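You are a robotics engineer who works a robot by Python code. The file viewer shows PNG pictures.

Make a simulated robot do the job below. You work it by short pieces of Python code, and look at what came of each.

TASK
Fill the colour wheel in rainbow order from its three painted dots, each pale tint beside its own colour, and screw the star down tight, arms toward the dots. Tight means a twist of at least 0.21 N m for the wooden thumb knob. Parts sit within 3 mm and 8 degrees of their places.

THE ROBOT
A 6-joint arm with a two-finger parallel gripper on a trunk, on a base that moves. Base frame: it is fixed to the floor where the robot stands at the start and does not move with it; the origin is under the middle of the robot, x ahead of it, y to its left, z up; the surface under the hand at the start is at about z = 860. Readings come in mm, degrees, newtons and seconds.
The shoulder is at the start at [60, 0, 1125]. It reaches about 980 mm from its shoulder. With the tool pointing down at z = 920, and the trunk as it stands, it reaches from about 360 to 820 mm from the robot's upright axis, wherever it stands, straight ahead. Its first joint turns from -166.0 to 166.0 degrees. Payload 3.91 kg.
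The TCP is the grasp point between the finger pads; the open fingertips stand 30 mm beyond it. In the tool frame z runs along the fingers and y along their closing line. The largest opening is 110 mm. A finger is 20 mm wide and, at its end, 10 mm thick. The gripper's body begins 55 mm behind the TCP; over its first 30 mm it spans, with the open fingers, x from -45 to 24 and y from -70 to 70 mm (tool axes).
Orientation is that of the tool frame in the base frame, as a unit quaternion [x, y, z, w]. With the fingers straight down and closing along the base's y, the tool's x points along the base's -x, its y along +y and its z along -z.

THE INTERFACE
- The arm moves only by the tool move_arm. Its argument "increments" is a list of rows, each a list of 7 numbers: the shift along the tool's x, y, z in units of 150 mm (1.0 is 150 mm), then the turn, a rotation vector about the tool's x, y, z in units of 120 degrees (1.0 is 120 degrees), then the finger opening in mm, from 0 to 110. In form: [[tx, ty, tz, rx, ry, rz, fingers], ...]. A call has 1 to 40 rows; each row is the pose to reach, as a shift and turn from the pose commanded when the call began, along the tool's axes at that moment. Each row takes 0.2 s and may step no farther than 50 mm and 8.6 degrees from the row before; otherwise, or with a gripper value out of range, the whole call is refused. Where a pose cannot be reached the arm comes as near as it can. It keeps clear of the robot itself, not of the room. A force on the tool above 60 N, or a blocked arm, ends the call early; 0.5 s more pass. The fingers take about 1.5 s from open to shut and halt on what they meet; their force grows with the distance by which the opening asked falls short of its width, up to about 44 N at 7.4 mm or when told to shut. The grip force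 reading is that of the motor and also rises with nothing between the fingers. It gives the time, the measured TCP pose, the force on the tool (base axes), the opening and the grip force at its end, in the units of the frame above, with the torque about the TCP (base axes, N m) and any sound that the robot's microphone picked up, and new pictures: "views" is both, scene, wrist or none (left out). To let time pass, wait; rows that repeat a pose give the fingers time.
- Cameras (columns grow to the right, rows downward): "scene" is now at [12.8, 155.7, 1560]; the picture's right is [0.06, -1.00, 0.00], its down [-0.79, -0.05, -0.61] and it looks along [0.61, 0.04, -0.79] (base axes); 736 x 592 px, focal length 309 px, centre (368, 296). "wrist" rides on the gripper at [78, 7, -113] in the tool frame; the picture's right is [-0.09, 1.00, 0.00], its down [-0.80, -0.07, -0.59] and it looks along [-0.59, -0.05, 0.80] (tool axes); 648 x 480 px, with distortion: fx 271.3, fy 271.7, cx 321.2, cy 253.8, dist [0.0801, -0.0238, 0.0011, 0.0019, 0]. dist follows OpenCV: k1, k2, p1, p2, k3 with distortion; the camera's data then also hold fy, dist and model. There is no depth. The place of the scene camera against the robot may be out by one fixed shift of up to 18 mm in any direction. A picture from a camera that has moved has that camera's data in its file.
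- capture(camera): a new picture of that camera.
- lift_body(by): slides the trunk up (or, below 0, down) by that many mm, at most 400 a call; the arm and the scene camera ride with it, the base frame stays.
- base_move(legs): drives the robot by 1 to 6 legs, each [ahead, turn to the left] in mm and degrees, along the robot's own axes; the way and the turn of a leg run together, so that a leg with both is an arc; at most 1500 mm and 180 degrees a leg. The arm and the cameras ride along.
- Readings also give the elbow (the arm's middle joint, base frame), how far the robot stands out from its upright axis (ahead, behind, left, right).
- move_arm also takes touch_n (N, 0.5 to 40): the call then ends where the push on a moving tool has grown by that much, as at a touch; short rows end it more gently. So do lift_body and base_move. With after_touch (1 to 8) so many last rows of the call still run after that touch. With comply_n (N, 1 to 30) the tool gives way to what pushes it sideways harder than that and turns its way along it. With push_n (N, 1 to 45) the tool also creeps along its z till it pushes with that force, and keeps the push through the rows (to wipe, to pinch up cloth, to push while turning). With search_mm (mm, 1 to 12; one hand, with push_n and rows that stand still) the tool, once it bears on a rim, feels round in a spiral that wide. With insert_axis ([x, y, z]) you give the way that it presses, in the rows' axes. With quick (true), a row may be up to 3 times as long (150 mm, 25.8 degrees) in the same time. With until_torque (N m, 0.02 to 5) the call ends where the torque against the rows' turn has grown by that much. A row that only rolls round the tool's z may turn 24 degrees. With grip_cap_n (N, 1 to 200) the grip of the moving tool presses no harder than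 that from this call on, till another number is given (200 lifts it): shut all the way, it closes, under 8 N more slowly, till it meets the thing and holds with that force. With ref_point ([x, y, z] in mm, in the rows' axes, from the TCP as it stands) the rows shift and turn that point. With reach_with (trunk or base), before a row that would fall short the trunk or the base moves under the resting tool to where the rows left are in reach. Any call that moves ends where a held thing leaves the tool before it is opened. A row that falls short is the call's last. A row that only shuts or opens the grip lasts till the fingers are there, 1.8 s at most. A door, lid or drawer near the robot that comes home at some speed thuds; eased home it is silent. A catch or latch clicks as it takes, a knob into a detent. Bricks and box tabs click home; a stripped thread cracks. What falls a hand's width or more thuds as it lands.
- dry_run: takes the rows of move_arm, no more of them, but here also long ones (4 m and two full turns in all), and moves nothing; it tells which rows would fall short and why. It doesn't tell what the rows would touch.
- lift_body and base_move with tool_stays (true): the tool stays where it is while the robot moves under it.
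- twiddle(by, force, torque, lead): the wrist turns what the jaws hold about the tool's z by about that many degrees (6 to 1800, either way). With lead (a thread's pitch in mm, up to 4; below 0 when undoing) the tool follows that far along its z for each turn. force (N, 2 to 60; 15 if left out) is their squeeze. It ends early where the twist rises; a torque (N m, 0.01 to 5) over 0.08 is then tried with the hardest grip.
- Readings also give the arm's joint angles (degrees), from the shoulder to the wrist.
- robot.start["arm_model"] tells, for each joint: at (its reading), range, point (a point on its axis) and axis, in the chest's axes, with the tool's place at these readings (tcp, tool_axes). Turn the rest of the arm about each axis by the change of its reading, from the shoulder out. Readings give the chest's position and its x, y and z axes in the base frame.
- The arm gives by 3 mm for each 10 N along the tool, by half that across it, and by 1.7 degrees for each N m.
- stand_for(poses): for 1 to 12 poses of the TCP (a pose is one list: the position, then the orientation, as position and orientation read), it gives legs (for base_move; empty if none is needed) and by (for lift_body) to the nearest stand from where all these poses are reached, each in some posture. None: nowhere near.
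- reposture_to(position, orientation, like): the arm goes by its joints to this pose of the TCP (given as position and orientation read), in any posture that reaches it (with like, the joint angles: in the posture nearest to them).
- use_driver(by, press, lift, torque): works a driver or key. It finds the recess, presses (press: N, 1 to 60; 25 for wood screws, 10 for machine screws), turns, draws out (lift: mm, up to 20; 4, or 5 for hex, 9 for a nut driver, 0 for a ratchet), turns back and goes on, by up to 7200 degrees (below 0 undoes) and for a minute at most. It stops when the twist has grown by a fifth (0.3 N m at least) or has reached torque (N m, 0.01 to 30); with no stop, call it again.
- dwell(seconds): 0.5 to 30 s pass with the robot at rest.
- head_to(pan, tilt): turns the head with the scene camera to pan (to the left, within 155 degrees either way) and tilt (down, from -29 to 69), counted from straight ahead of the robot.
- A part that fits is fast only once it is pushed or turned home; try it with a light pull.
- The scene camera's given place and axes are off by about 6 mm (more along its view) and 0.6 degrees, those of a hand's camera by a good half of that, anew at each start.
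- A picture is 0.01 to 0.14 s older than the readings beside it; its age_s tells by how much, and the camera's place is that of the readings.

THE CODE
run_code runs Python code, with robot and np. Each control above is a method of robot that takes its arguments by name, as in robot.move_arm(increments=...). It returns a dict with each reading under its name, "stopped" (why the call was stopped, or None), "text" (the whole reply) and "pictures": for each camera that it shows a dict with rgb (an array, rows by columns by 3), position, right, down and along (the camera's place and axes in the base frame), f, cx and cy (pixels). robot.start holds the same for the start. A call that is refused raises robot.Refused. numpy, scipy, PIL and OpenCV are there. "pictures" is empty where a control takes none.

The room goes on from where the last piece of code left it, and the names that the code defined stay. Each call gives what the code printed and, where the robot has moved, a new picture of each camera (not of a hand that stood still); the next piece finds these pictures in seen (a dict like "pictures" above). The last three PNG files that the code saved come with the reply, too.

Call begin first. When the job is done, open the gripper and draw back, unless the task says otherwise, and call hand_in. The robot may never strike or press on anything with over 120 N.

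Request:
begin()

```text
The code runs in /workdir/runs/start0.
t: 0.0
position: [308.7, 299.1, 1206.8]
orientation: [0.0, 1.0, 0.0, 0.0]
contact_force: [0.1, -0.1, -0.9]
ft_torque: [-0.01, -0.01, 0.01]
grip_width: 110.0
gripper_force: 0.0
joint angles: [-50.2, -0.5, 0.0, 114.0, 0.0, 66.6, 50.2]
elbow: [80.1, 26.5, 1526.1]
trunk travel left (down, up): [-550.0, 60.0]
robot x, y, heading: [3.9, 5.4, -0.2]
stands out: [363.0, 260.0, 369.0, 263.0]
chest position: [-0.4, 0.3, 1123.7]
chest axes: [[1.0, 0.0, 0.0], [0.0, 1.0, -0.0001], [0.0, 0.0001, 1.0]]
head pan, tilt: [3.6, 52.3]
at 0 s; pictures: scene, wrist
```

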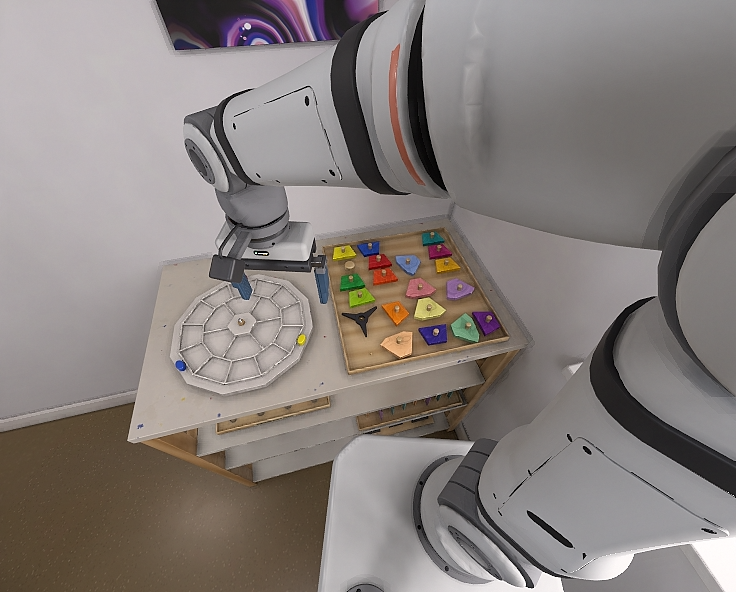

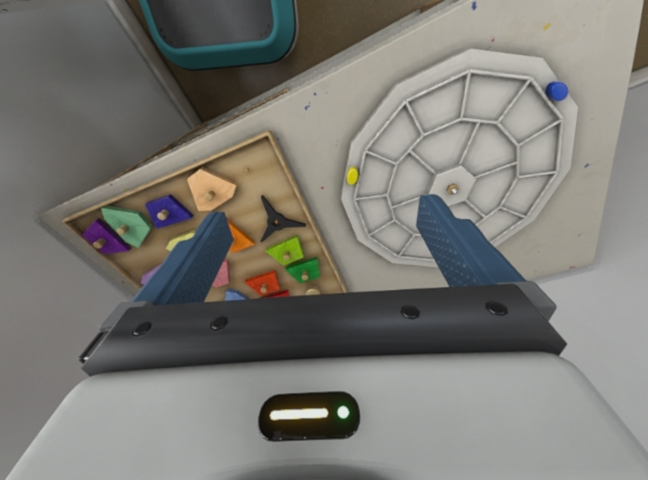

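```python
import cv2, pprint
from PIL import Image
s=robot.start
for k,v in s.items():
    if k!='pictures': print(k, v)
for c,p in s['pictures'].items():
    print(c,{k:v for k,v in p.items() if k!='rgb'})
im=s['pictures']['scene']['rgb']
Image.fromarray(im[200:420,140:540]).resize((1600,880),Image.LANCZOS).save('a.png')
im=s['pictures']['wrist']['rgb']
Image.fromarray(im).resize((1296,960),Image.LANCZOS).save('b.png')
```

```text
stopped None
text t: 0.0
position: [308.7, 299.1, 1206.8]
orientation: [0.0, 1.0, 0.0, 0.0]
contact_force: [0.1, -0.1, -0.9]
ft_torque: [-0.01, -0.01, 0.01]
grip_width: 110.0
gripper_force: 0.0
joint angles: [-50.2, -0.5, 0.0, 114.0, 0.0, 66.6, 50.2]
elbow: [80.1, 26.5, 1526.1]
trunk travel left (down, up): [-550.0, 60.0]
robot x, y, heading: [3.9, 5.4, -0.2]
stands out: [363.0, 260.0, 369.0, 263.0]
chest position: [-0.4, 0.3, 1123.7]
chest axes: [[1.0, 0.0, 0.0], [0.0, 1.0, -0.0001], [0.0, 0.0001, 1.0]]
head pan, tilt: [3.6, 52.3]
t 0.0
position [308.7, 299.1, 1206.8]
orientation [0.0, 1.0, 0.0, 0.0]
contact_force [0.1, -0.1, -0.9]
ft_torque [-0.01, -0.01, 0.01]
grip_width 110.0
gripper_force 0.0
joint angles [-50.2, -0.5, 0.0, 114.0, 0.0, 66.6, 50.2]
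elbow [80.1, 26.5, 1526.1]
trunk travel left (down, up) [-550.0, 60.0]
robot x, y, heading [3.9, 5.4, -0.2]
stands out [363.0, 260.0, 369.0, 263.0]
chest position [-0.4, 0.3, 1123.7]
chest axes [[1.0, 0.0, 0.0], [0.0, 1.0, -0.0001], [0.0, 0.0001, 1.0]]
head pan, tilt [3.6, 52.3]
arm_model {'at': [-50.25, -0.55, 0.0, 113.97, 0.0, 66.58, 50.25], 'range': [[-164.0, 164.0], [-84.0, 118.0], [0.0, 0.0], [2.0, 147.0], [-164.0, 164.0], [-115.0, 115.0], [-172.0, 172.0]], 'point': [[60.0, 0.0, -159.8], [60.0, -0.1, 0.2], [59.2, -0.9, 120.1], [81.7, 26.0, 400.5], [160.8, 121.1, 388.1], [308.4, 298.6, 288.1], [308.4, 298.6, 218.1]], 'axis': [[0.0, 0.0001, -1.0], [-0.7688, 0.6395, 0.0], [0.0, 0.0, 0.0], [-0.7688, 0.6395, 0.0], [0.5868, 0.7055, -0.3974], [-0.7688, 0.6395, 0.0], [0.0001, 0.0, -1.0]], 'slides': [False, False, False, False, False, False, False], 'tcp': [308.4, 298.6, 83.1], 'tool_axes': [[-1.0, 0.0, -0.0001], [0.0, 1.0, 0.0], [0.0001, 0.0, -1.0]]}
scene {'position': array([  12.8,  155.7, 1560. ]), 'right': array([ 0.0628, -0.998 ,  0.    ]), 'down': array([-0.7895, -0.0497, -0.6117]), 'along': array([ 0.6105,  0.0384, -0.7911]), 'f': 308.8, 'cx': 368.0, 'cy': 296.0, 'age_s': 0.078}
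wrist {'position': array([ 230.5,  306. , 1320.1]), 'right': array([ 8.810e-02,  9.961e-01, -3.000e-04]), 'down': array([ 0.8005, -0.0706,  0.5952]), 'along': array([ 0.5929, -0.0527, -0.8036]), 'f': 271.3, 'cx': 321.2, 'cy': 253.8, 'fy': 271.7, 'dist': array([ 0.0801, -0.0238,  0.0011,  0.0019,  0.    ]), 'model': 'radial', 'age_s': 0.073}
at 0 s; pictures: a.png, b.png
```

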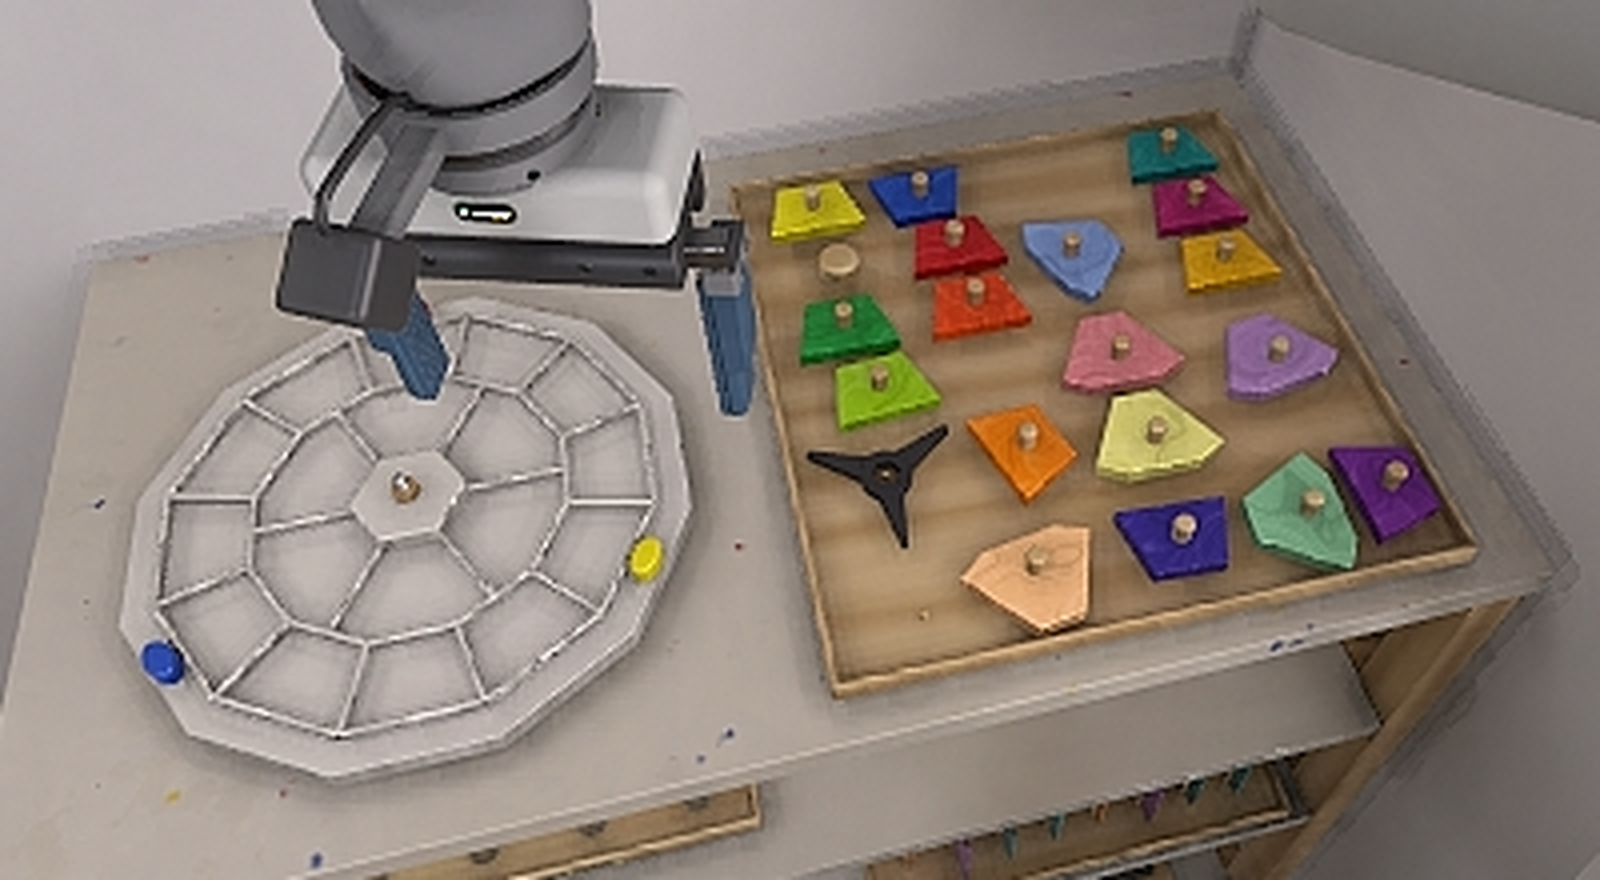

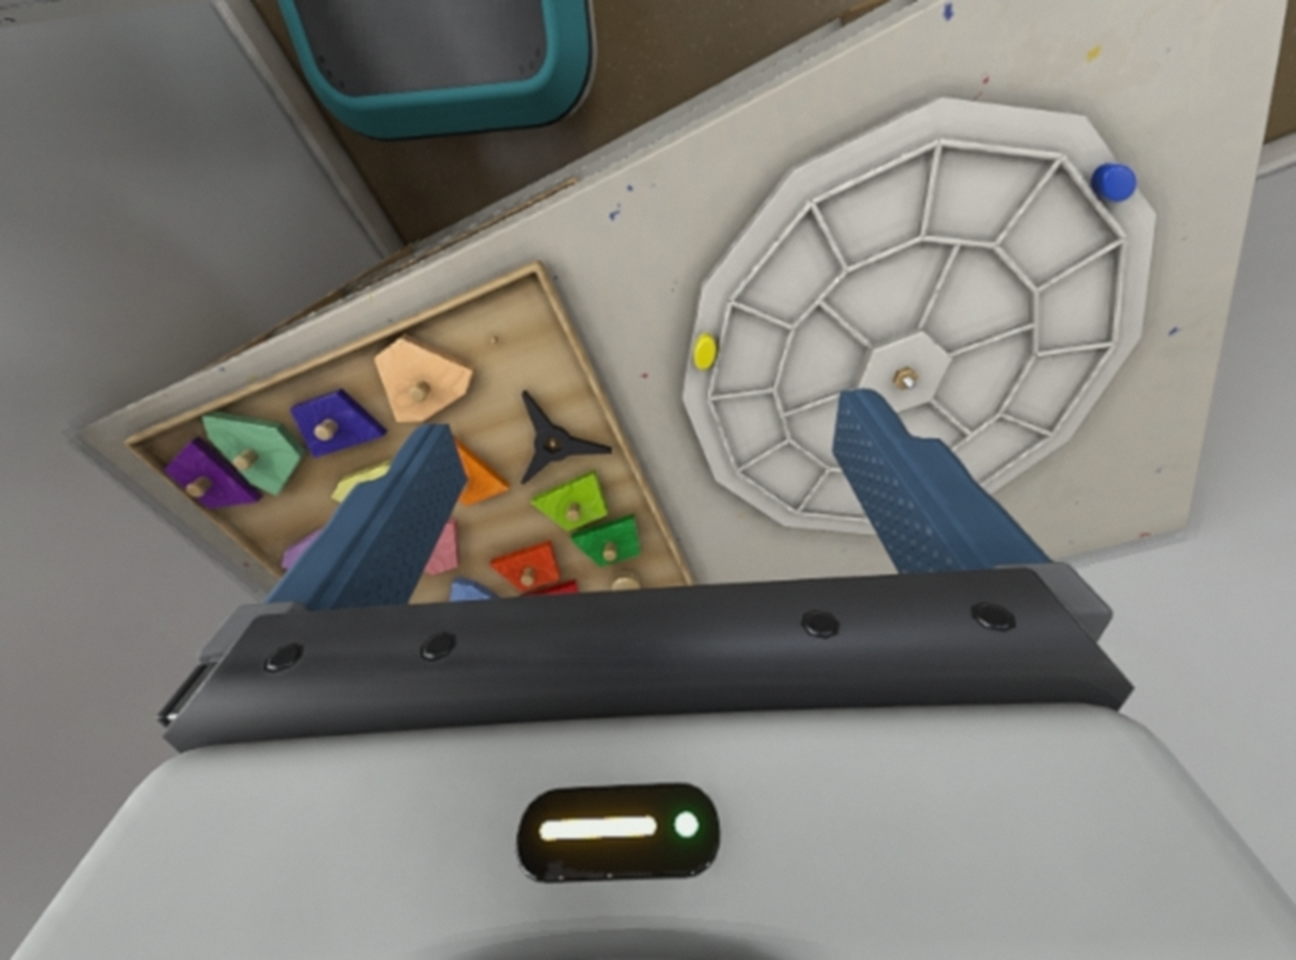

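```python
from scipy.spatial.transform import Rotation as Rot
def cam_R(p): return np.array([p['right'],p['down'],p['along']]).T
def Kof(p):
    return np.array([[p['f'],0,p['cx']],[0,p.get('fy',p['f']),p['cy']],[0,0,1.]]), np.array(p.get('dist',np.zeros(5)),float)
def rays(p,uv):
    uv=np.atleast_2d(np.array(uv,float)); K,d=Kof(p)
    n=cv2.undistortPointsIter(uv.reshape(-1,1,2),K,d,None,None,(3,50,1e-9)).reshape(-1,2)
    return np.c_[n,np.ones(len(n))]@cam_R(p).T
def onz(p,uv,z):
    r=rays(p,uv); o=np.array(p['position'],float)
    return o+r*((z-o[2])/r[:,2])[:,None]
def proj(p,X):
    X=np.atleast_2d(np.array(X,float)); K,d=Kof(p)
    c=(X-np.array(p['position']))@cam_R(p)
    return cv2.projectPoints(c.reshape(-1,1,3),np.zeros(3),np.zeros(3),K,d)[0].reshape(-1,2)
P=s['pictures']
np.set_printoptions(precision=1,suppress=True,linewidth=150)
for n,a,b in [('post',(241,322),(452,189)),('blue',(181,366),(557,91)),('yellow',(301.5,340),(352.5,176)),('star',(361,318),(276,221)),('traycorner',(349,373),(270,132)),('traycorner2',(508,337),(63,220)),('purple',(489,318),(99,243))]:
    print(n,onz(P['scene'],a,865),onz(P['wrist'],b,865))
for n,a in [('tray far L',(323,247)),('tray far R',(444,228)),('table NL',(128,440)),('table NR',(527,345)),('table FR',(450,217)),('table FL',(163,265)),('teal',(432,235))]:
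    print(n,onz(P['scene'],a,860))
```

```text
post [[440.2 522.5 865. ]] [[446.4 515.2 865. ]]
blue [[306.9 627.7 865. ]] [[314.6 626.5 865. ]]
yellow [[396.2 350.6 865. ]] [[406.1 344.  865. ]]
star [[473.1 203.6 865. ]] [[481.  196.9 865. ]]
traycorner [[314.6 220.1 865. ]] [[325.6 217.6 865. ]]
traycorner2 [[ 438.4 -179.5  865. ]] [[ 447.4 -189.   865. ]]
purple [[ 494.8 -140.9  865. ]] [[ 501.4 -155.   865. ]]
tray far L [[745.7 349.1 860. ]]
tray far R [[865.7 -53.6 860. ]]
table NL [[138.7 670.  860. ]]
table NR [[ 420.7 -225.3  860. ]]
table FR [[927.4 -80.2 860. ]]
table FL [[634.5 832.9 860. ]]
teal [[826.9 -10.  860. ]]
at 0 s; pictures: none, as the robot has not moved
```

```python
R0=np.diag([-1.,1,-1])
ST={'r':s,'grip':110.0}
def Rz(d): return Rot.from_euler('z',d,degrees=True).as_matrix()
def Rtool(yaw,tilt=0.,roll=0.):
    # tilt>0 : camera looks more steeply down
    return Rz(yaw)@R0@Rot.from_euler('y',tilt,degrees=True).as_matrix()@Rot.from_euler('x',roll,degrees=True).as_matrix()
def pose(r=None):
    r=r or ST['r']; return np.array(r['position'],float), Rot.from_quat(r['orientation']).as_matrix()
def yawof(R): 
    M=R@R0.T; return np.degrees(np.arctan2(M[1,0]-M[0,1],M[0,0]+M[1,1]))
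def upd(r):
    ST['r']=r; return r
def brief(r):
    p,R=pose(r)
    print('t %.1f'%r['t'],'p',p,'yaw %.1f'%yawof(R),'z',np.round(R[:,2]*57.3,1),'F',r['contact_force'],'T',r['ft_torque'],'w',r['grip_width'],'gf',r['gripper_force'],'J',r['joint angles'],'stop',r['stopped'], {k:r[k] for k in r if 'sound' in k})
def row(p0,Ra,p,R,g):
    return list(Ra.T@(p-p0)/150.)+list(Rot.from_matrix(Ra.T@R).as_rotvec(degrees=True)/120.)+[float(g)]
r=upd(robot.head_to(pan=-15,tilt=45)); print(r['text'])
Image.fromarray(r['pictures']['scene']['rgb']).resize((1472,1184),Image.LANCZOS).save('a.png')
print(Rtool(0,20)[:,2], Rtool(0,20)@np.array([-.59,-.05,.8])*10)
```

```text
t: 1.2
position: [308.7, 299.1, 1206.8]
orientation: [0.0, 1.0, 0.0, 0.0]
contact_force: [0.0, 0.0, 0.4]
ft_torque: [-0.02, -0.01, 0.0]
grip_width: 110.0
gripper_force: 0.0
joint angles: [-50.2, -0.5, 0.0, 114.0, 0.0, 66.6, 50.2]
elbow: [80.1, 26.5, 1526.1]
trunk travel left (down, up): [-550.0, 60.0]
robot x, y, heading: [3.9, 5.4, -0.2]
stands out: [363.0, 260.0, 369.0, 263.0]
chest position: [-0.4, 0.3, 1123.7]
chest axes: [[1.0, 0.0, 0.0], [0.0, 1.0, 0.0], [0.0, 0.0, 1.0]]
head pan, tilt: [-14.9, 45.0]
[-0.3  0.  -0.9] [ 2.8 -0.5 -9.5]
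at 1 s; pictures: scene, wrist, a.png
```

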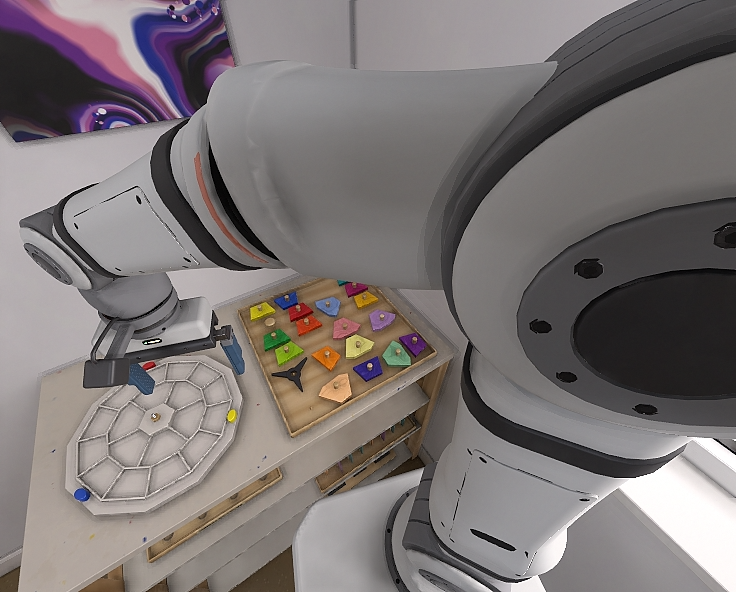

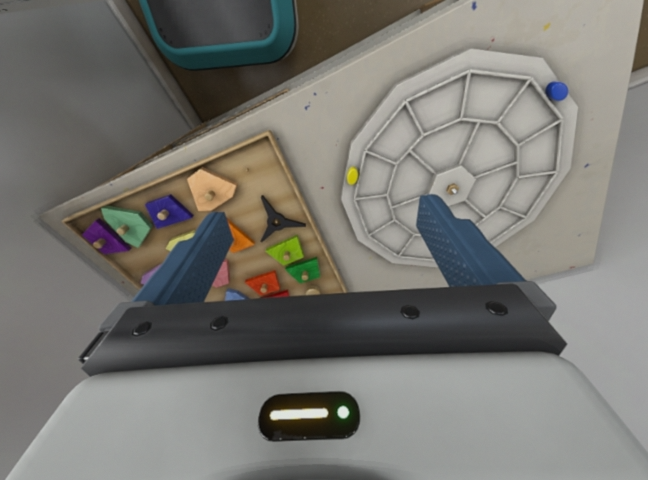

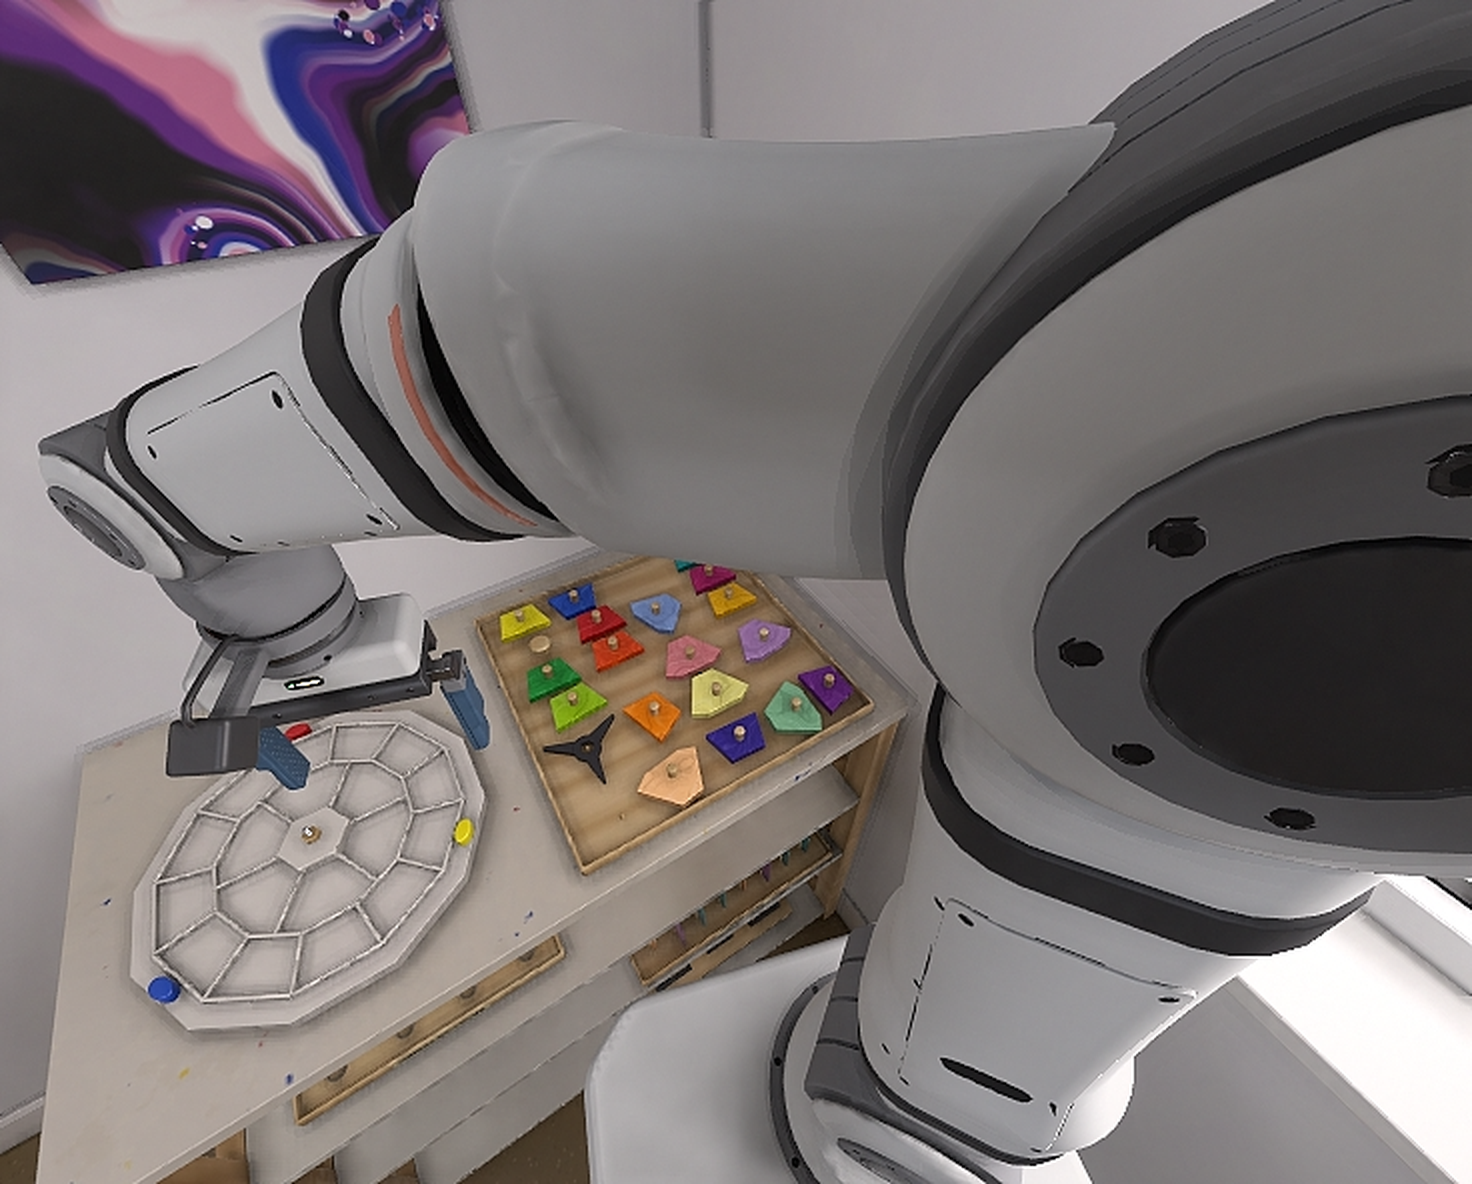

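```python
from scipy.spatial.transform import Slerp
def plan(wps,step=30.,astep=6.,start=None,g0=None):
    """wps: list of (p,R,g); returns abs poses"""
    p0,Ra=start if start is not None else pose()
    out=[]
    for p,R,g in wps:
        p=np.array(p,float)
        rv=Rot.from_matrix(Ra.T@R).as_rotvec(degrees=True)
        n=max(1,int(np.ceil(max(np.linalg.norm(p-p0)/step,np.linalg.norm(rv)/astep))))
        for i in range(1,n+1):
            out.append((p0+(p-p0)*i/n,Ra@Rot.from_rotvec(rv*i/n,degrees=True).as_matrix(),g))
        p0,Ra=p,R
    return out
def cmdpose():
    return ST.get('cmd') or pose()
def run(poses,**kw):
    r=None
    while poses:
        ch,poses=poses[:40],poses[40:]
        p0,Ra=cmdpose()
        rows=[row(p0,Ra,*q) for q in ch]
        r=upd(robot.move_arm(increments=rows,**kw))
        ST['grip']=ch[-1][2]
        pm,Rm=pose()
        err=np.linalg.norm(pm-ch[-1][0]); aerr=np.degrees(Rot.from_matrix(Rm.T@ch[-1][1]).magnitude())
        if r['stopped'] or err>4 or aerr>2 or 'push_n' in kw or 'comply_n' in kw:
            ST['cmd']=None
            if r['stopped'] or not('push_n' in kw or 'comply_n' in kw):
                print('  !! stopped/short:',r['stopped'],'err %.1f %.1f'%(err,aerr)); 
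                break
        else: ST['cmd']=(ch[-1][0],ch[-1][1])
    return r
def go(p,R,g=None,step=30.,astep=6.,**kw):
    g=ST['grip'] if g is None else g
    return run(plan([(p,R,g)],step,astep,start=cmdpose()),**kw)
def dry(p,R):
    p0,Ra=cmdpose()
    return robot.dry_run(increments=[row(p0,Ra,np.array(p,float),R,ST['grip'])])
SHOTS=[]
def shot(tag,cam='wrist'):
    r=robot.capture(camera=cam); p=dict(r['pictures'][cam]); p['tag']=tag; p['tcp'],p['R']=pose(); p['cam']=cam; p['grip']=ST['r']['grip_width']
    SHOTS.append(p); return p
def show(p,name='a.png',sc=2,box=None):
    im=p['rgb'] if isinstance(p,dict) else p
    if box: im=im[box[1]:box[3],box[0]:box[2]]
    Image.fromarray(im).resize((int(im.shape[1]*sc),int(im.shape[0]*sc)),Image.BICUBIC).save(name)
print(dry([400,500,1020],Rtool(17,15))['text'])
r=go([400,500,1020],Rtool(17,15)); brief(r)
print(r['text'])
r=upd(robot.head_to(pan=-20,tilt=35))
p=shot('w0'); show(p); print({k:v for k,v in p.items() if k!='rgb'})
```

```text
every row is in reach
t 3.7 p [ 399.9  499.8 1021.6] yaw 16.9 z [-14.4  -4.2 -55.3] F [-0.3, 0.0, 0.1] T [0.02, -0.01, -0.03] w 110.0 gf 0.1 J [-52.8, 45.3, 0.0, 76.0, 9.3, 71.2, 31.9] stop None {}
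t: 3.7
position: [399.9, 499.8, 1021.6]
orientation: [-0.146, 0.98, -0.018, -0.131]
contact_force: [-0.3, 0.0, 0.1]
ft_torque: [0.02, -0.01, -0.03]
grip_width: 110.0
gripper_force: 0.1
joint angles: [-52.8, 45.3, 0.0, 76.0, 9.3, 71.2, 31.9]
elbow: [248.1, 246.4, 1380.1]
joints allow a turn about the tool's z of: [140.0, -200.0]
trunk travel left (down, up): [-550.0, 60.0]
robot x, y, heading: [3.9, 5.4, -0.2]
stands out: [514.0, 260.0, 575.0, 263.0]
chest position: [-0.3, 0.0, 1123.8]
chest axes: [[1.0, 0.0, -0.0001], [0.0, 1.0, 0.0002], [0.0001, -0.0002, 1.0]]
head pan, tilt: [-14.9, 45.0]
{'position': array([ 354.9,  493. , 1150.7]), 'right': array([-0.2,  1. , -0. ]), 'down': array([0.9, 0.2, 0.4]), 'along': array([ 0.4,  0.1, -0.9]), 'f': 271.3, 'cx': 321.2, 'cy': 253.8, 'fy': 271.7, 'dist': array([ 0.1, -0. ,  0. ,  0. ,  0. ]), 'model': 'radial', 'age_s': 0.089, 'tag': 'w0', 'tcp': array([ 399.9,  499.5, 1021.7]), 'R': array([[-0.9, -0.3, -0.2],
       [-0.3,  1. , -0.1],
       [ 0.3,  0. , -1. ]]), 'cam': 'wrist', 'grip': 110.0}
at 5 s; pictures: scene, wrist, a.png
```

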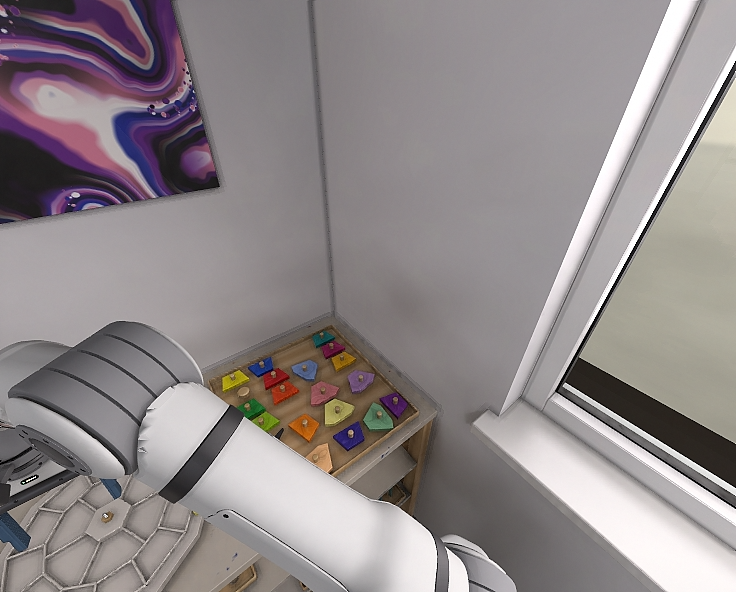

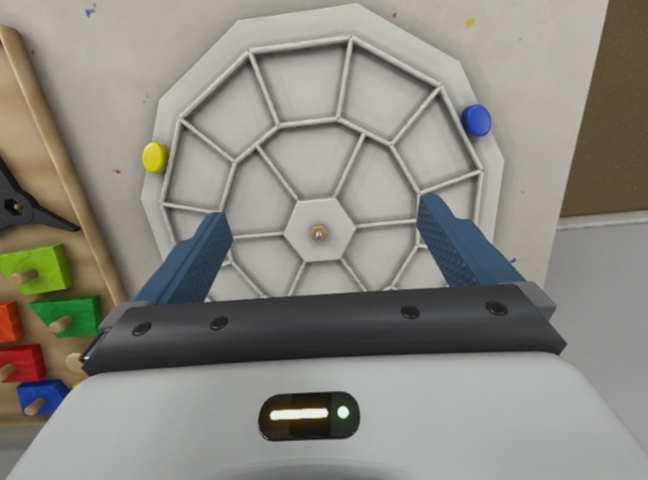

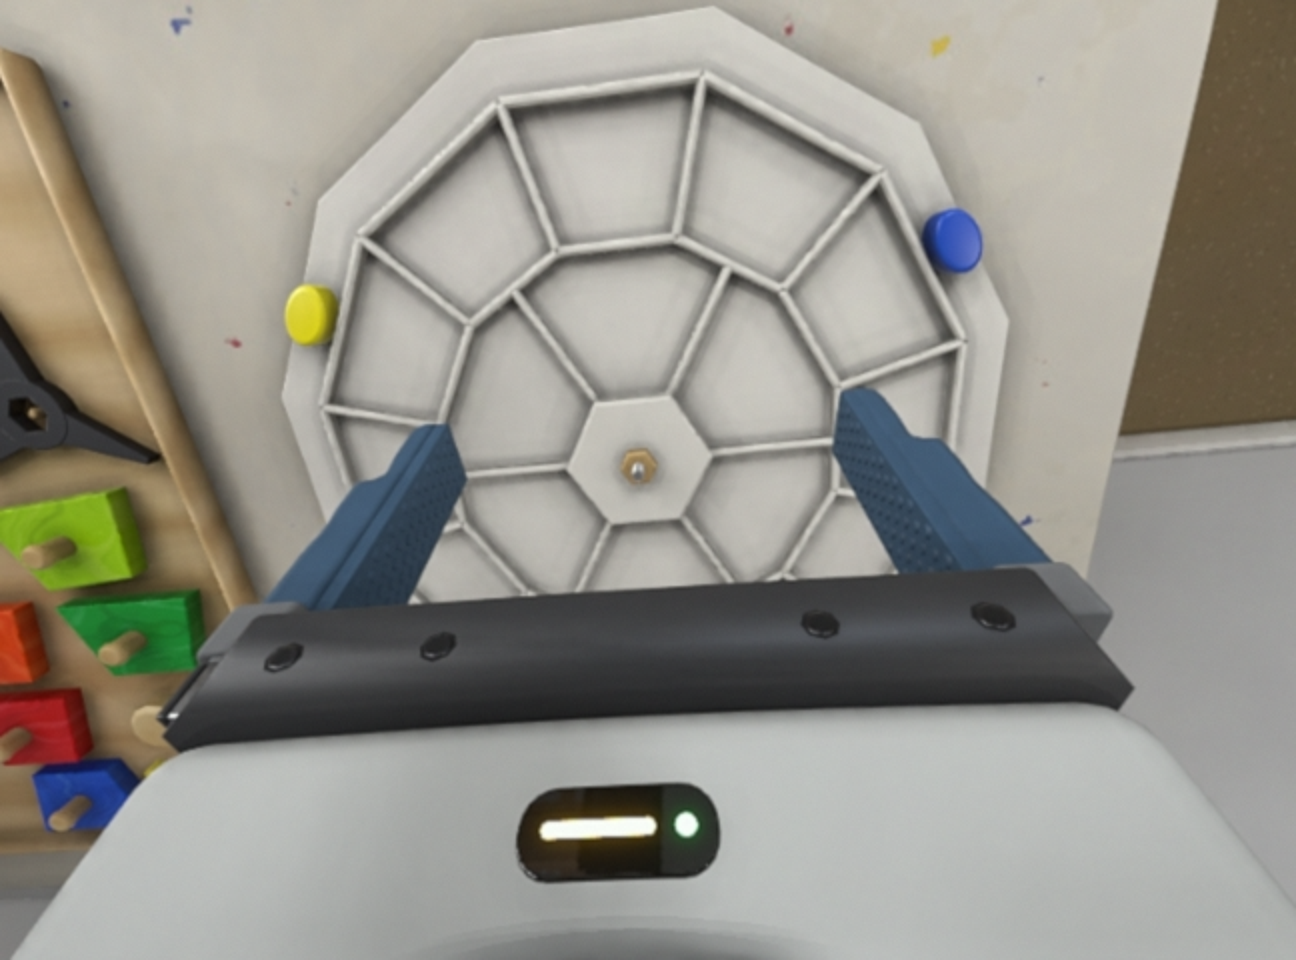

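```python
np.set_printoptions(precision=2,suppress=True,linewidth=170)
sc=seen['scene']
for n,a in [('corner',(334,315)),('table NR',(438,412)),('wall back',(210,370)),('teal',(322,338)),('mag',(333,349)),('amber',(344,359)),('purple',(397,402)),('trayFR',(332,326)),('trayNR',(419,411))]:
    X=onz(sc,a,862)[0]; print(n,X, 'n,t',X[0]*.954+X[1]*.3,-X[0]*.3+X[1]*.954)
for q in [(830,-10,905),(790,-30,905),(560,570,905),(500,640,905),(500,-150,905),(750,280,905)]:
    print(q,dry(q,Rtool(17))['text'])
```

```text
corner [924.57 -77.96 862.  ] n,t 858.6543363546014 -351.74711281525686
table NR [ 427.46 -232.37  862.  ] n,t 338.08410236944155 -349.91599126558276
wall back [793.24 347.38 862.  ] n,t 860.9657441422528 93.4323275017826
teal [816.07  -6.72 862.  ] n,t 776.5158100541597 -251.2356054143794
mag [751.86 -28.76 862.  ] n,t 708.6471083618064 -252.99748187380425
amber [696.78 -50.28 862.  ] n,t 649.6431582612994 -257.0010986806455
purple [ 493.42 -142.38  862.  ] n,t 428.00519918356713 -283.85438935398463
trayFR [865.56 -54.89 862.  ] n,t 809.2746818112945 -312.0309844776497
trayNR [ 447.53 -186.1   862.  ] n,t 371.1095350633964 -311.79483826233877
(830, -10, 905) every row is in reach
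(790, -30, 905) every row is in reach
(560, 570, 905) every row is in reach
(500, 640, 905) would fall short: row 1 (row 1: the arm is stretched; short by 4.0 mm and 0.0 degrees; no clear posture reaches the last pose from here; it does with the base 200.0 mm ahead and 0.0 to the left; it does with the tool turned by [29.0, 9.0, 0.0] degrees about the base axes; with reach_with the robot looks for a place from which the rows are in reach)
(500, -150, 905) every row is in reach
(750, 280, 905) every row is in reach
at 5 s; pictures: scene, wrist
```

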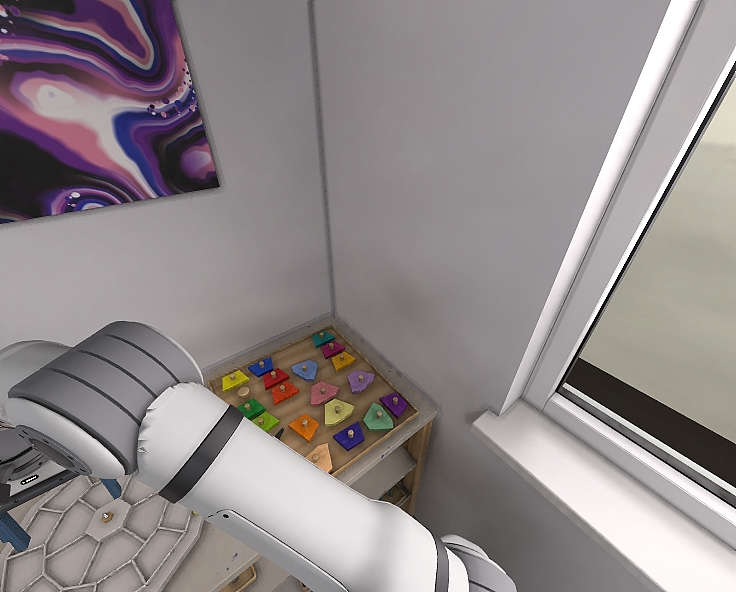

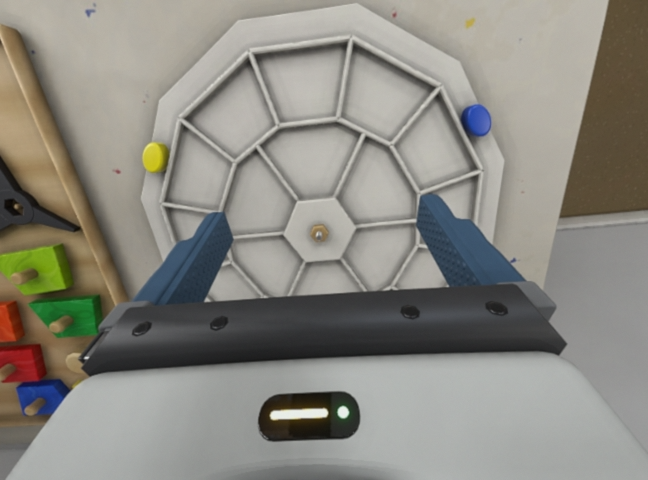

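```python
robot.head_to(pan=15,tilt=52)
C0=np.array([446,515.])
CAL=[]
for (dx,dy,z,yaw,tilt) in [(-20,-10,1020,17,0),(0,0,1010,-45,0),(0,0,1000,-100,0),(0,0,950,-70,0),(-40,-10,950,10,0),(0,-30,950,90,0),(0,-10,1020,90,0),(0,0,1010,150,0),(0,0,1010,200,0),(0,0,950,180,0)]:
    cur=yawof(cmdpose()[1]); 
    cur=ST.get('yaw',cur)
    n=int(np.ceil(abs(yaw-cur)/80))
    p0=cmdpose()[0]; p1=np.array([C0[0]+dx,C0[1]+dy,z])
    wps=[(p0+(p1-p0)*(i+1)/max(n,1),Rtool(cur+(yaw-cur)*(i+1)/max(n,1),tilt),110) for i in range(max(n,1))]
    r=run(plan(wps,30,8,start=cmdpose())); ST['yaw']=yaw
    r=upd(robot.dwell(seconds=0.5)); brief(r)
    CAL.append(shot('cal'))
def mosaic(ps,name,cols=3,box=(0,0,648,320),sc=1):
    ims=[(p['rgb'] if isinstance(p,dict) else p)[box[1]:box[3],box[0]:box[2]] for p in ps]
    while len(ims)%cols: ims.append(np.zeros_like(ims[0]))
    M=np.vstack([np.hstack(ims[i:i+cols]) for i in range(0,len(ims),cols)])
    show(M,name,sc)
mosaic(CAL,'a.png')
```

```text
t 7.4 p [ 425.5  505.8 1022. ] yaw 17.4 z [ -0.2   0.1 -57.3] F [-0.1, 1.0, 0.5] T [0.03, 0.01, 0.0] w 110.0 gf 0.0 J [-54.0, 41.7, 0.0, 81.7, 0.3, 56.7, 36.7] stop None {}
t 9.8 p [ 446.3  515.1 1010.5] yaw -44.8 z [  0.2   0.3 -57.3] F [-0.1, -0.2, 0.3] T [0.03, 0.02, -0.02] w 110.0 gf 0.0 J [-53.1, 44.8, 0.0, 77.5, 0.0, 57.4, 98.0] stop None {}
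t 12.1 p [444.6 514.4 999.6] yaw -100.0 z [  0.    0.  -57.3] F [-0.7, 0.1, -0.2] T [0.04, -0.01, -0.01] w 110.0 gf 0.1 J [-53.2, 45.7, 0.0, 77.5, -0.1, 56.7, 153.2] stop None {}
t 13.8 p [445.7 515.4 951. ] yaw -69.9 z [  0.   -0.2 -57.3] F [0.3, 0.0, -1.1] T [0.01, 0.01, -0.01] w 110.0 gf 0.1 J [-53.2, 49.6, 0.0, 78.5, -0.2, 51.9, 123.2] stop None {}
t 16.9 p [406.4 504.  950.5] yaw 9.9 z [  0.1   0.1 -57.3] F [0.1, -0.6, -0.4] T [-0.02, -0.03, 0.01] w 110.0 gf 0.1 J [-55.6, 45.7, 0.0, 86.8, 0.0, 47.4, 45.7] stop None {}
t 19.8 p [445.8 484.1 951.5] yaw 90.0 z [  0.2   0.2 -57.3] F [0.5, -0.1, 0.1] T [-0.01, -0.03, 0.0] w 110.0 gf 0.0 J [-51.5, 46.6, 0.0, 84.9, 0.0, 48.5, -38.5] stop None {}
t 21.3 p [ 446.4  504.8 1020.8] yaw 90.0 z [  0.2   0.  -57.3] F [0.6, 1.1, -0.9] T [0.03, 0.01, 0.01] w 110.0 gf 0.0 J [-52.6, 43.2, 0.0, 78.8, 0.0, 57.9, -37.3] stop None {}
t 23.7 p [ 445.9  514.4 1010.9] yaw 149.9 z [ -0.1  -0.2 -57.3] F [0.4, 0.2, -0.5] T [0.01, -0.01, -0.01] w 110.0 gf 0.0 J [-53.1, 45.1, 0.0, 76.9, 0.0, 58.2, -96.7] stop None {}
t 26.0 p [ 445.9  514.5 1010.3] yaw -160.0 z [ -0.1   0.1 -57.3] F [0.8, 0.6, 1.1] T [-0.01, -0.02, 0.0] w 110.0 gf 0.1 J [-53.1, 45.1, 0.0, 77.0, 0.2, 57.9, -146.9] stop None {}
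t 27.5 p [445.  513.7 950.2] yaw -179.9 z [ -0.1   0.2 -57.3] F [0.5, 0.2, 0.6] T [0.02, 0.02, 0.02] w 110.0 gf 0.2 J [-53.1, 49.6, 0.0, 78.7, 0.2, 51.7, -127.1] stop None {}
at 27 s; pictures: scene, wrist, a.png
```

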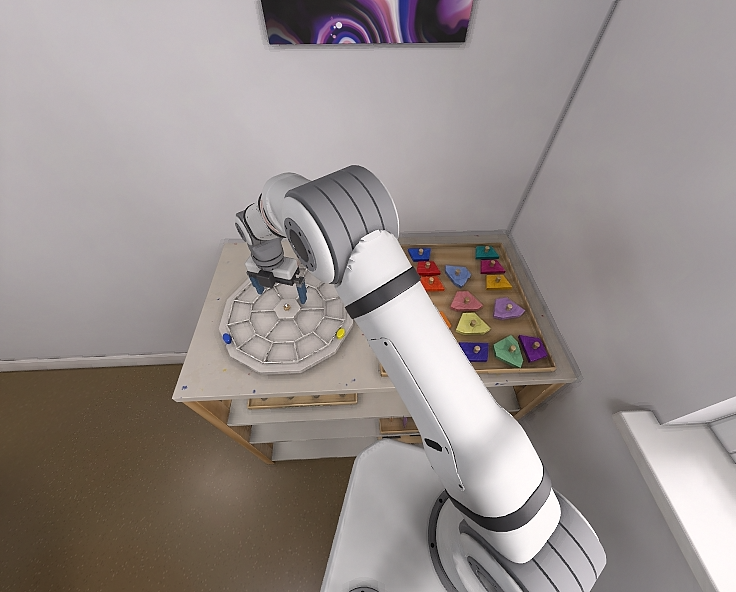

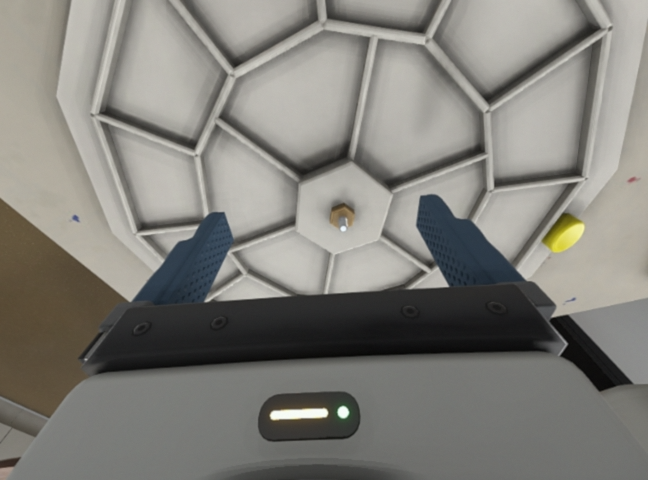

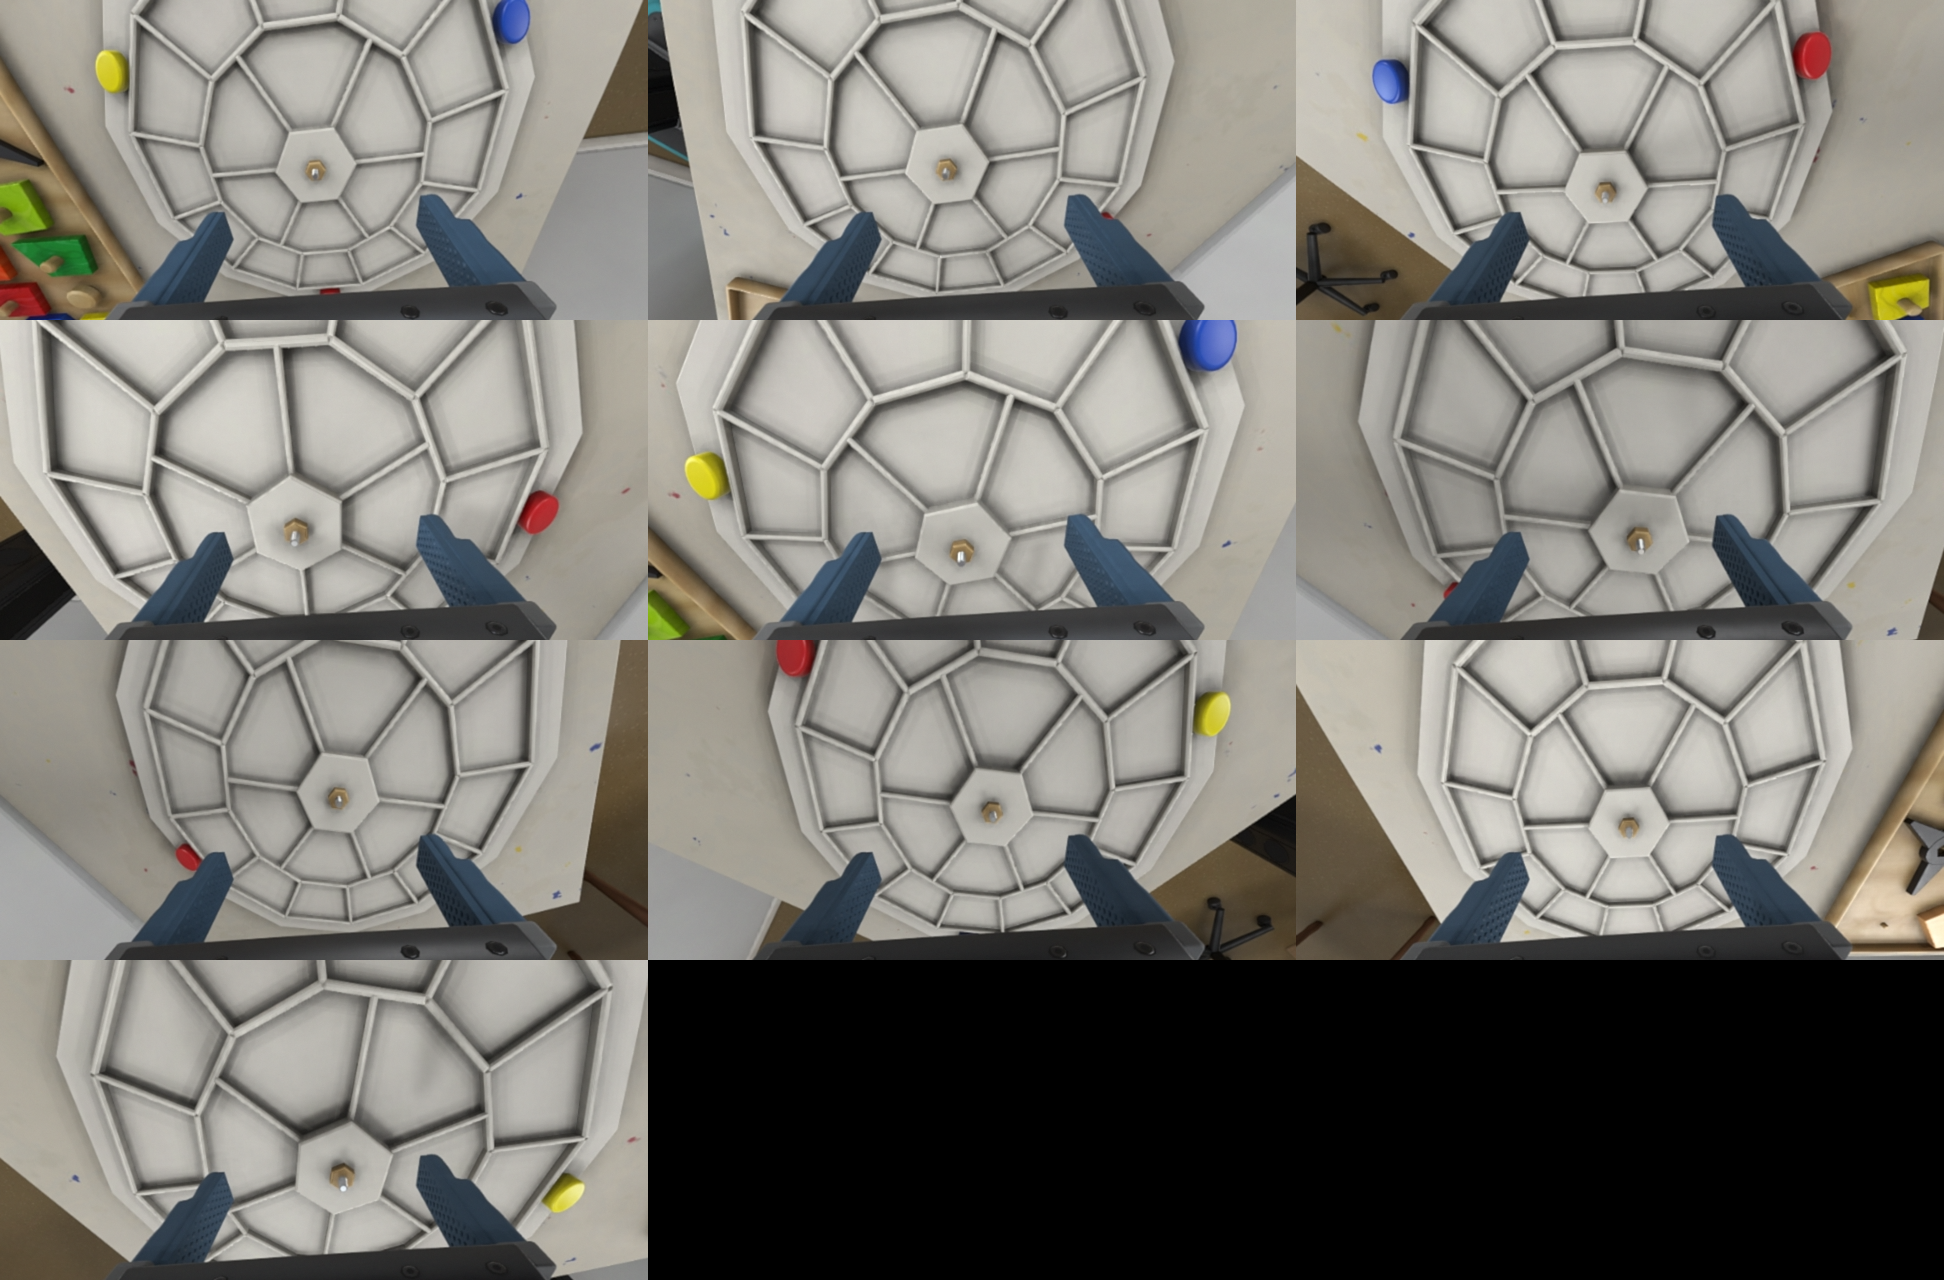

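```python
from scipy.optimize import least_squares
from scipy.ndimage import map_coordinates, gaussian_filter
for p in CAL[:3]:
    print(p['R'].T@(p['position']-p['tcp']), np.round(Rot.from_matrix(p['R'].T@cam_R(p)).as_rotvec(degrees=True),2))
posts=[(315,169),(945-648,169),(1605-1296,192),(295,530-320),(961-648,551-320),(1640-1296,539-320),(338,797-640),(992-648,811-640),(1629-1296,827-640),(342,1175-960)]
def tri(ps,uvs):
    A=np.zeros((3,3));b=np.zeros(3)
    for p,uv in zip(ps,uvs):
        d=rays(p,uv)[0]; d/=np.linalg.norm(d); M=np.eye(3)-np.outer(d,d); A+=M; b+=M@p['position']
    X=np.linalg.solve(A,b); return X,[np.round(proj(p,X)[0]-uv,1) for p,uv in zip(ps,uvs)]
X,e=tri(CAL,posts); print(X,e)
for uv in [(261,26),(339,17),(403,53),(430,121),(423,184),(211,78),(203,147),(505,93),(477,189),(133,133),(134,17),(288,130),(335,127),(355,162),(111,71),(512,19)]:
    q=onz(CAL[0],uv,X[2]-8)[0]-X; print(uv,np.hypot(*q[:2]).round(1),np.degrees(np.arctan2(q[1],q[0])).round(1))
```

```text
[  78.44    7.4  -111.9 ] [-27.57 -30.21  91.63]
[  78.8     6.12 -113.33] [-27.48 -30.12  91.51]
[  80.35    8.3  -114.3 ] [-27.72 -29.94  91.5 ]
[431.46 501.09 894.27] [array([-0.9,  0.5]), array([0.8, 0.7]), array([-0.9,  1. ]), array([0.9, 1.4]), array([ 1.5, -0.8]), array([-0.6, -3.1]), array([0.5, 0.2]), array([-1.2,  0.8]), array([-1.5, -0.5]), array([0.1, 1. ])]
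(261, 26) 100.7 -147.5
(339, 17) 100.7 -178.2
(403, 53) 102.7 153.1
(430, 121) 101.8 122.8
(423, 184) 103.6 92.5
(211, 78) 100.4 -118.2
(203, 147) 97.3 -87.2
(505, 93) 156.3 122.3
(477, 189) 154.9 93.6
(133, 133) 152.3 -87.6
(134, 17) 153.9 -117.2
(288, 130) 37.1 -132.2
(335, 127) 37.0 163.5
(355, 162) 37.0 108.1
(111, 71) 162.7 -102.4
(512, 19) 164.6 137.9
at 27 s; pictures: none, as the robot has not moved
```

```python
cm=[(-20,-10,1020,17,0),(0,0,1010,-45,0),(0,0,1000,-100,0),(0,0,950,-70,0),(-40,-10,950,10,0),(0,-30,950,90,0),(0,-10,1020,90,0),(0,0,1010,150,0),(0,0,1010,200,0),(0,0,950,180,0)]
for p,c in zip(CAL,cm):
    pc=np.array([C0[0]+c[0],C0[1]+c[1],c[2]]); Rc=Rtool(c[3])
    print('meas',p['R'].T@(p['position']-p['tcp']), np.round(Rot.from_matrix(p['R'].T@cam_R(p)).as_rotvec(degrees=True),2),' cmd',Rc.T@(p['position']-pc), np.round(Rot.from_matrix(Rc.T@cam_R(p)).as_rotvec(degrees=True),2), 'tcp-cmd',p['tcp']-pc)
for i in range(3):
    r=robot.capture(camera='wrist'); print(r.get('position'),r['pictures']['wrist']['position'])
print(r['text'])
```

```text
meas [  78.44    7.4  -111.9 ] [-27.57 -30.21  91.63]  cmd [  78.32    7.53 -114.2 ] [-27.58 -29.83  91.37] tcp-cmd [-0.5  0.8  2. ]
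meas [  78.8     6.12 -113.33] [-27.48 -30.12  91.51]  cmd [  78.63    5.37 -113.9 ] [-27.77 -29.75  91.42] tcp-cmd [0.3 0.1 0.5]
meas [  80.35    8.3  -114.3 ] [-27.72 -29.94  91.5 ]  cmd [  79.52    7.   -113.9 ] [-27.72 -29.94  91.48] tcp-cmd [-1.4 -0.6 -0.4]
meas [  79.13    7.2  -113.82] [-27.66 -30.17  91.6 ]  cmd [  79.94    6.96 -114.6 ] [-27.8  -30.28  91.46] tcp-cmd [-0.3  0.4  1. ]
meas [  79.33    6.64 -113.66] [-27.6  -30.14  91.36]  cmd [  79.34    5.56 -114.  ] [-27.76 -30.19  91.49] tcp-cmd [ 0.4 -1.   0.5]
meas [  76.48    7.08 -112.54] [-27.6  -30.12  91.61]  cmd [  77.7    7.6 -113.8] [-27.61 -30.37  91.53] tcp-cmd [-0.2 -0.9  1.5]
meas [  78.1     6.88 -112.62] [-27.61 -30.14  91.56]  cmd [  78.3    6.8 -113.4] [-27.49 -30.26  91.51] tcp-cmd [ 0.4 -0.2  0.8]
meas [  78.68    7.11 -113.79] [-27.68 -30.19  91.49]  cmd [  78.76    7.41 -114.8 ] [-27.78 -30.01  91.7 ] tcp-cmd [-0.1 -0.6  0.9]
meas [  78.04    7.08 -113.04] [-27.67 -30.13  91.56]  cmd [  77.96    7.73 -113.2 ] [-27.65 -30.29  91.46] tcp-cmd [-0.1 -0.5  0.3]
meas [  79.26    5.81 -111.98] [-27.84 -30.06  91.63]  cmd [  78.5    7.4 -112. ] [-27.78 -30.29  91.42] tcp-cmd [-1.  -1.3  0.2]
None [ 524.5  507.6 1062. ]
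None [ 524.5  507.6 1062. ]
None [ 524.5  507.6 1062. ]
taken
at 27 s; pictures: none, as the robot has not moved
```

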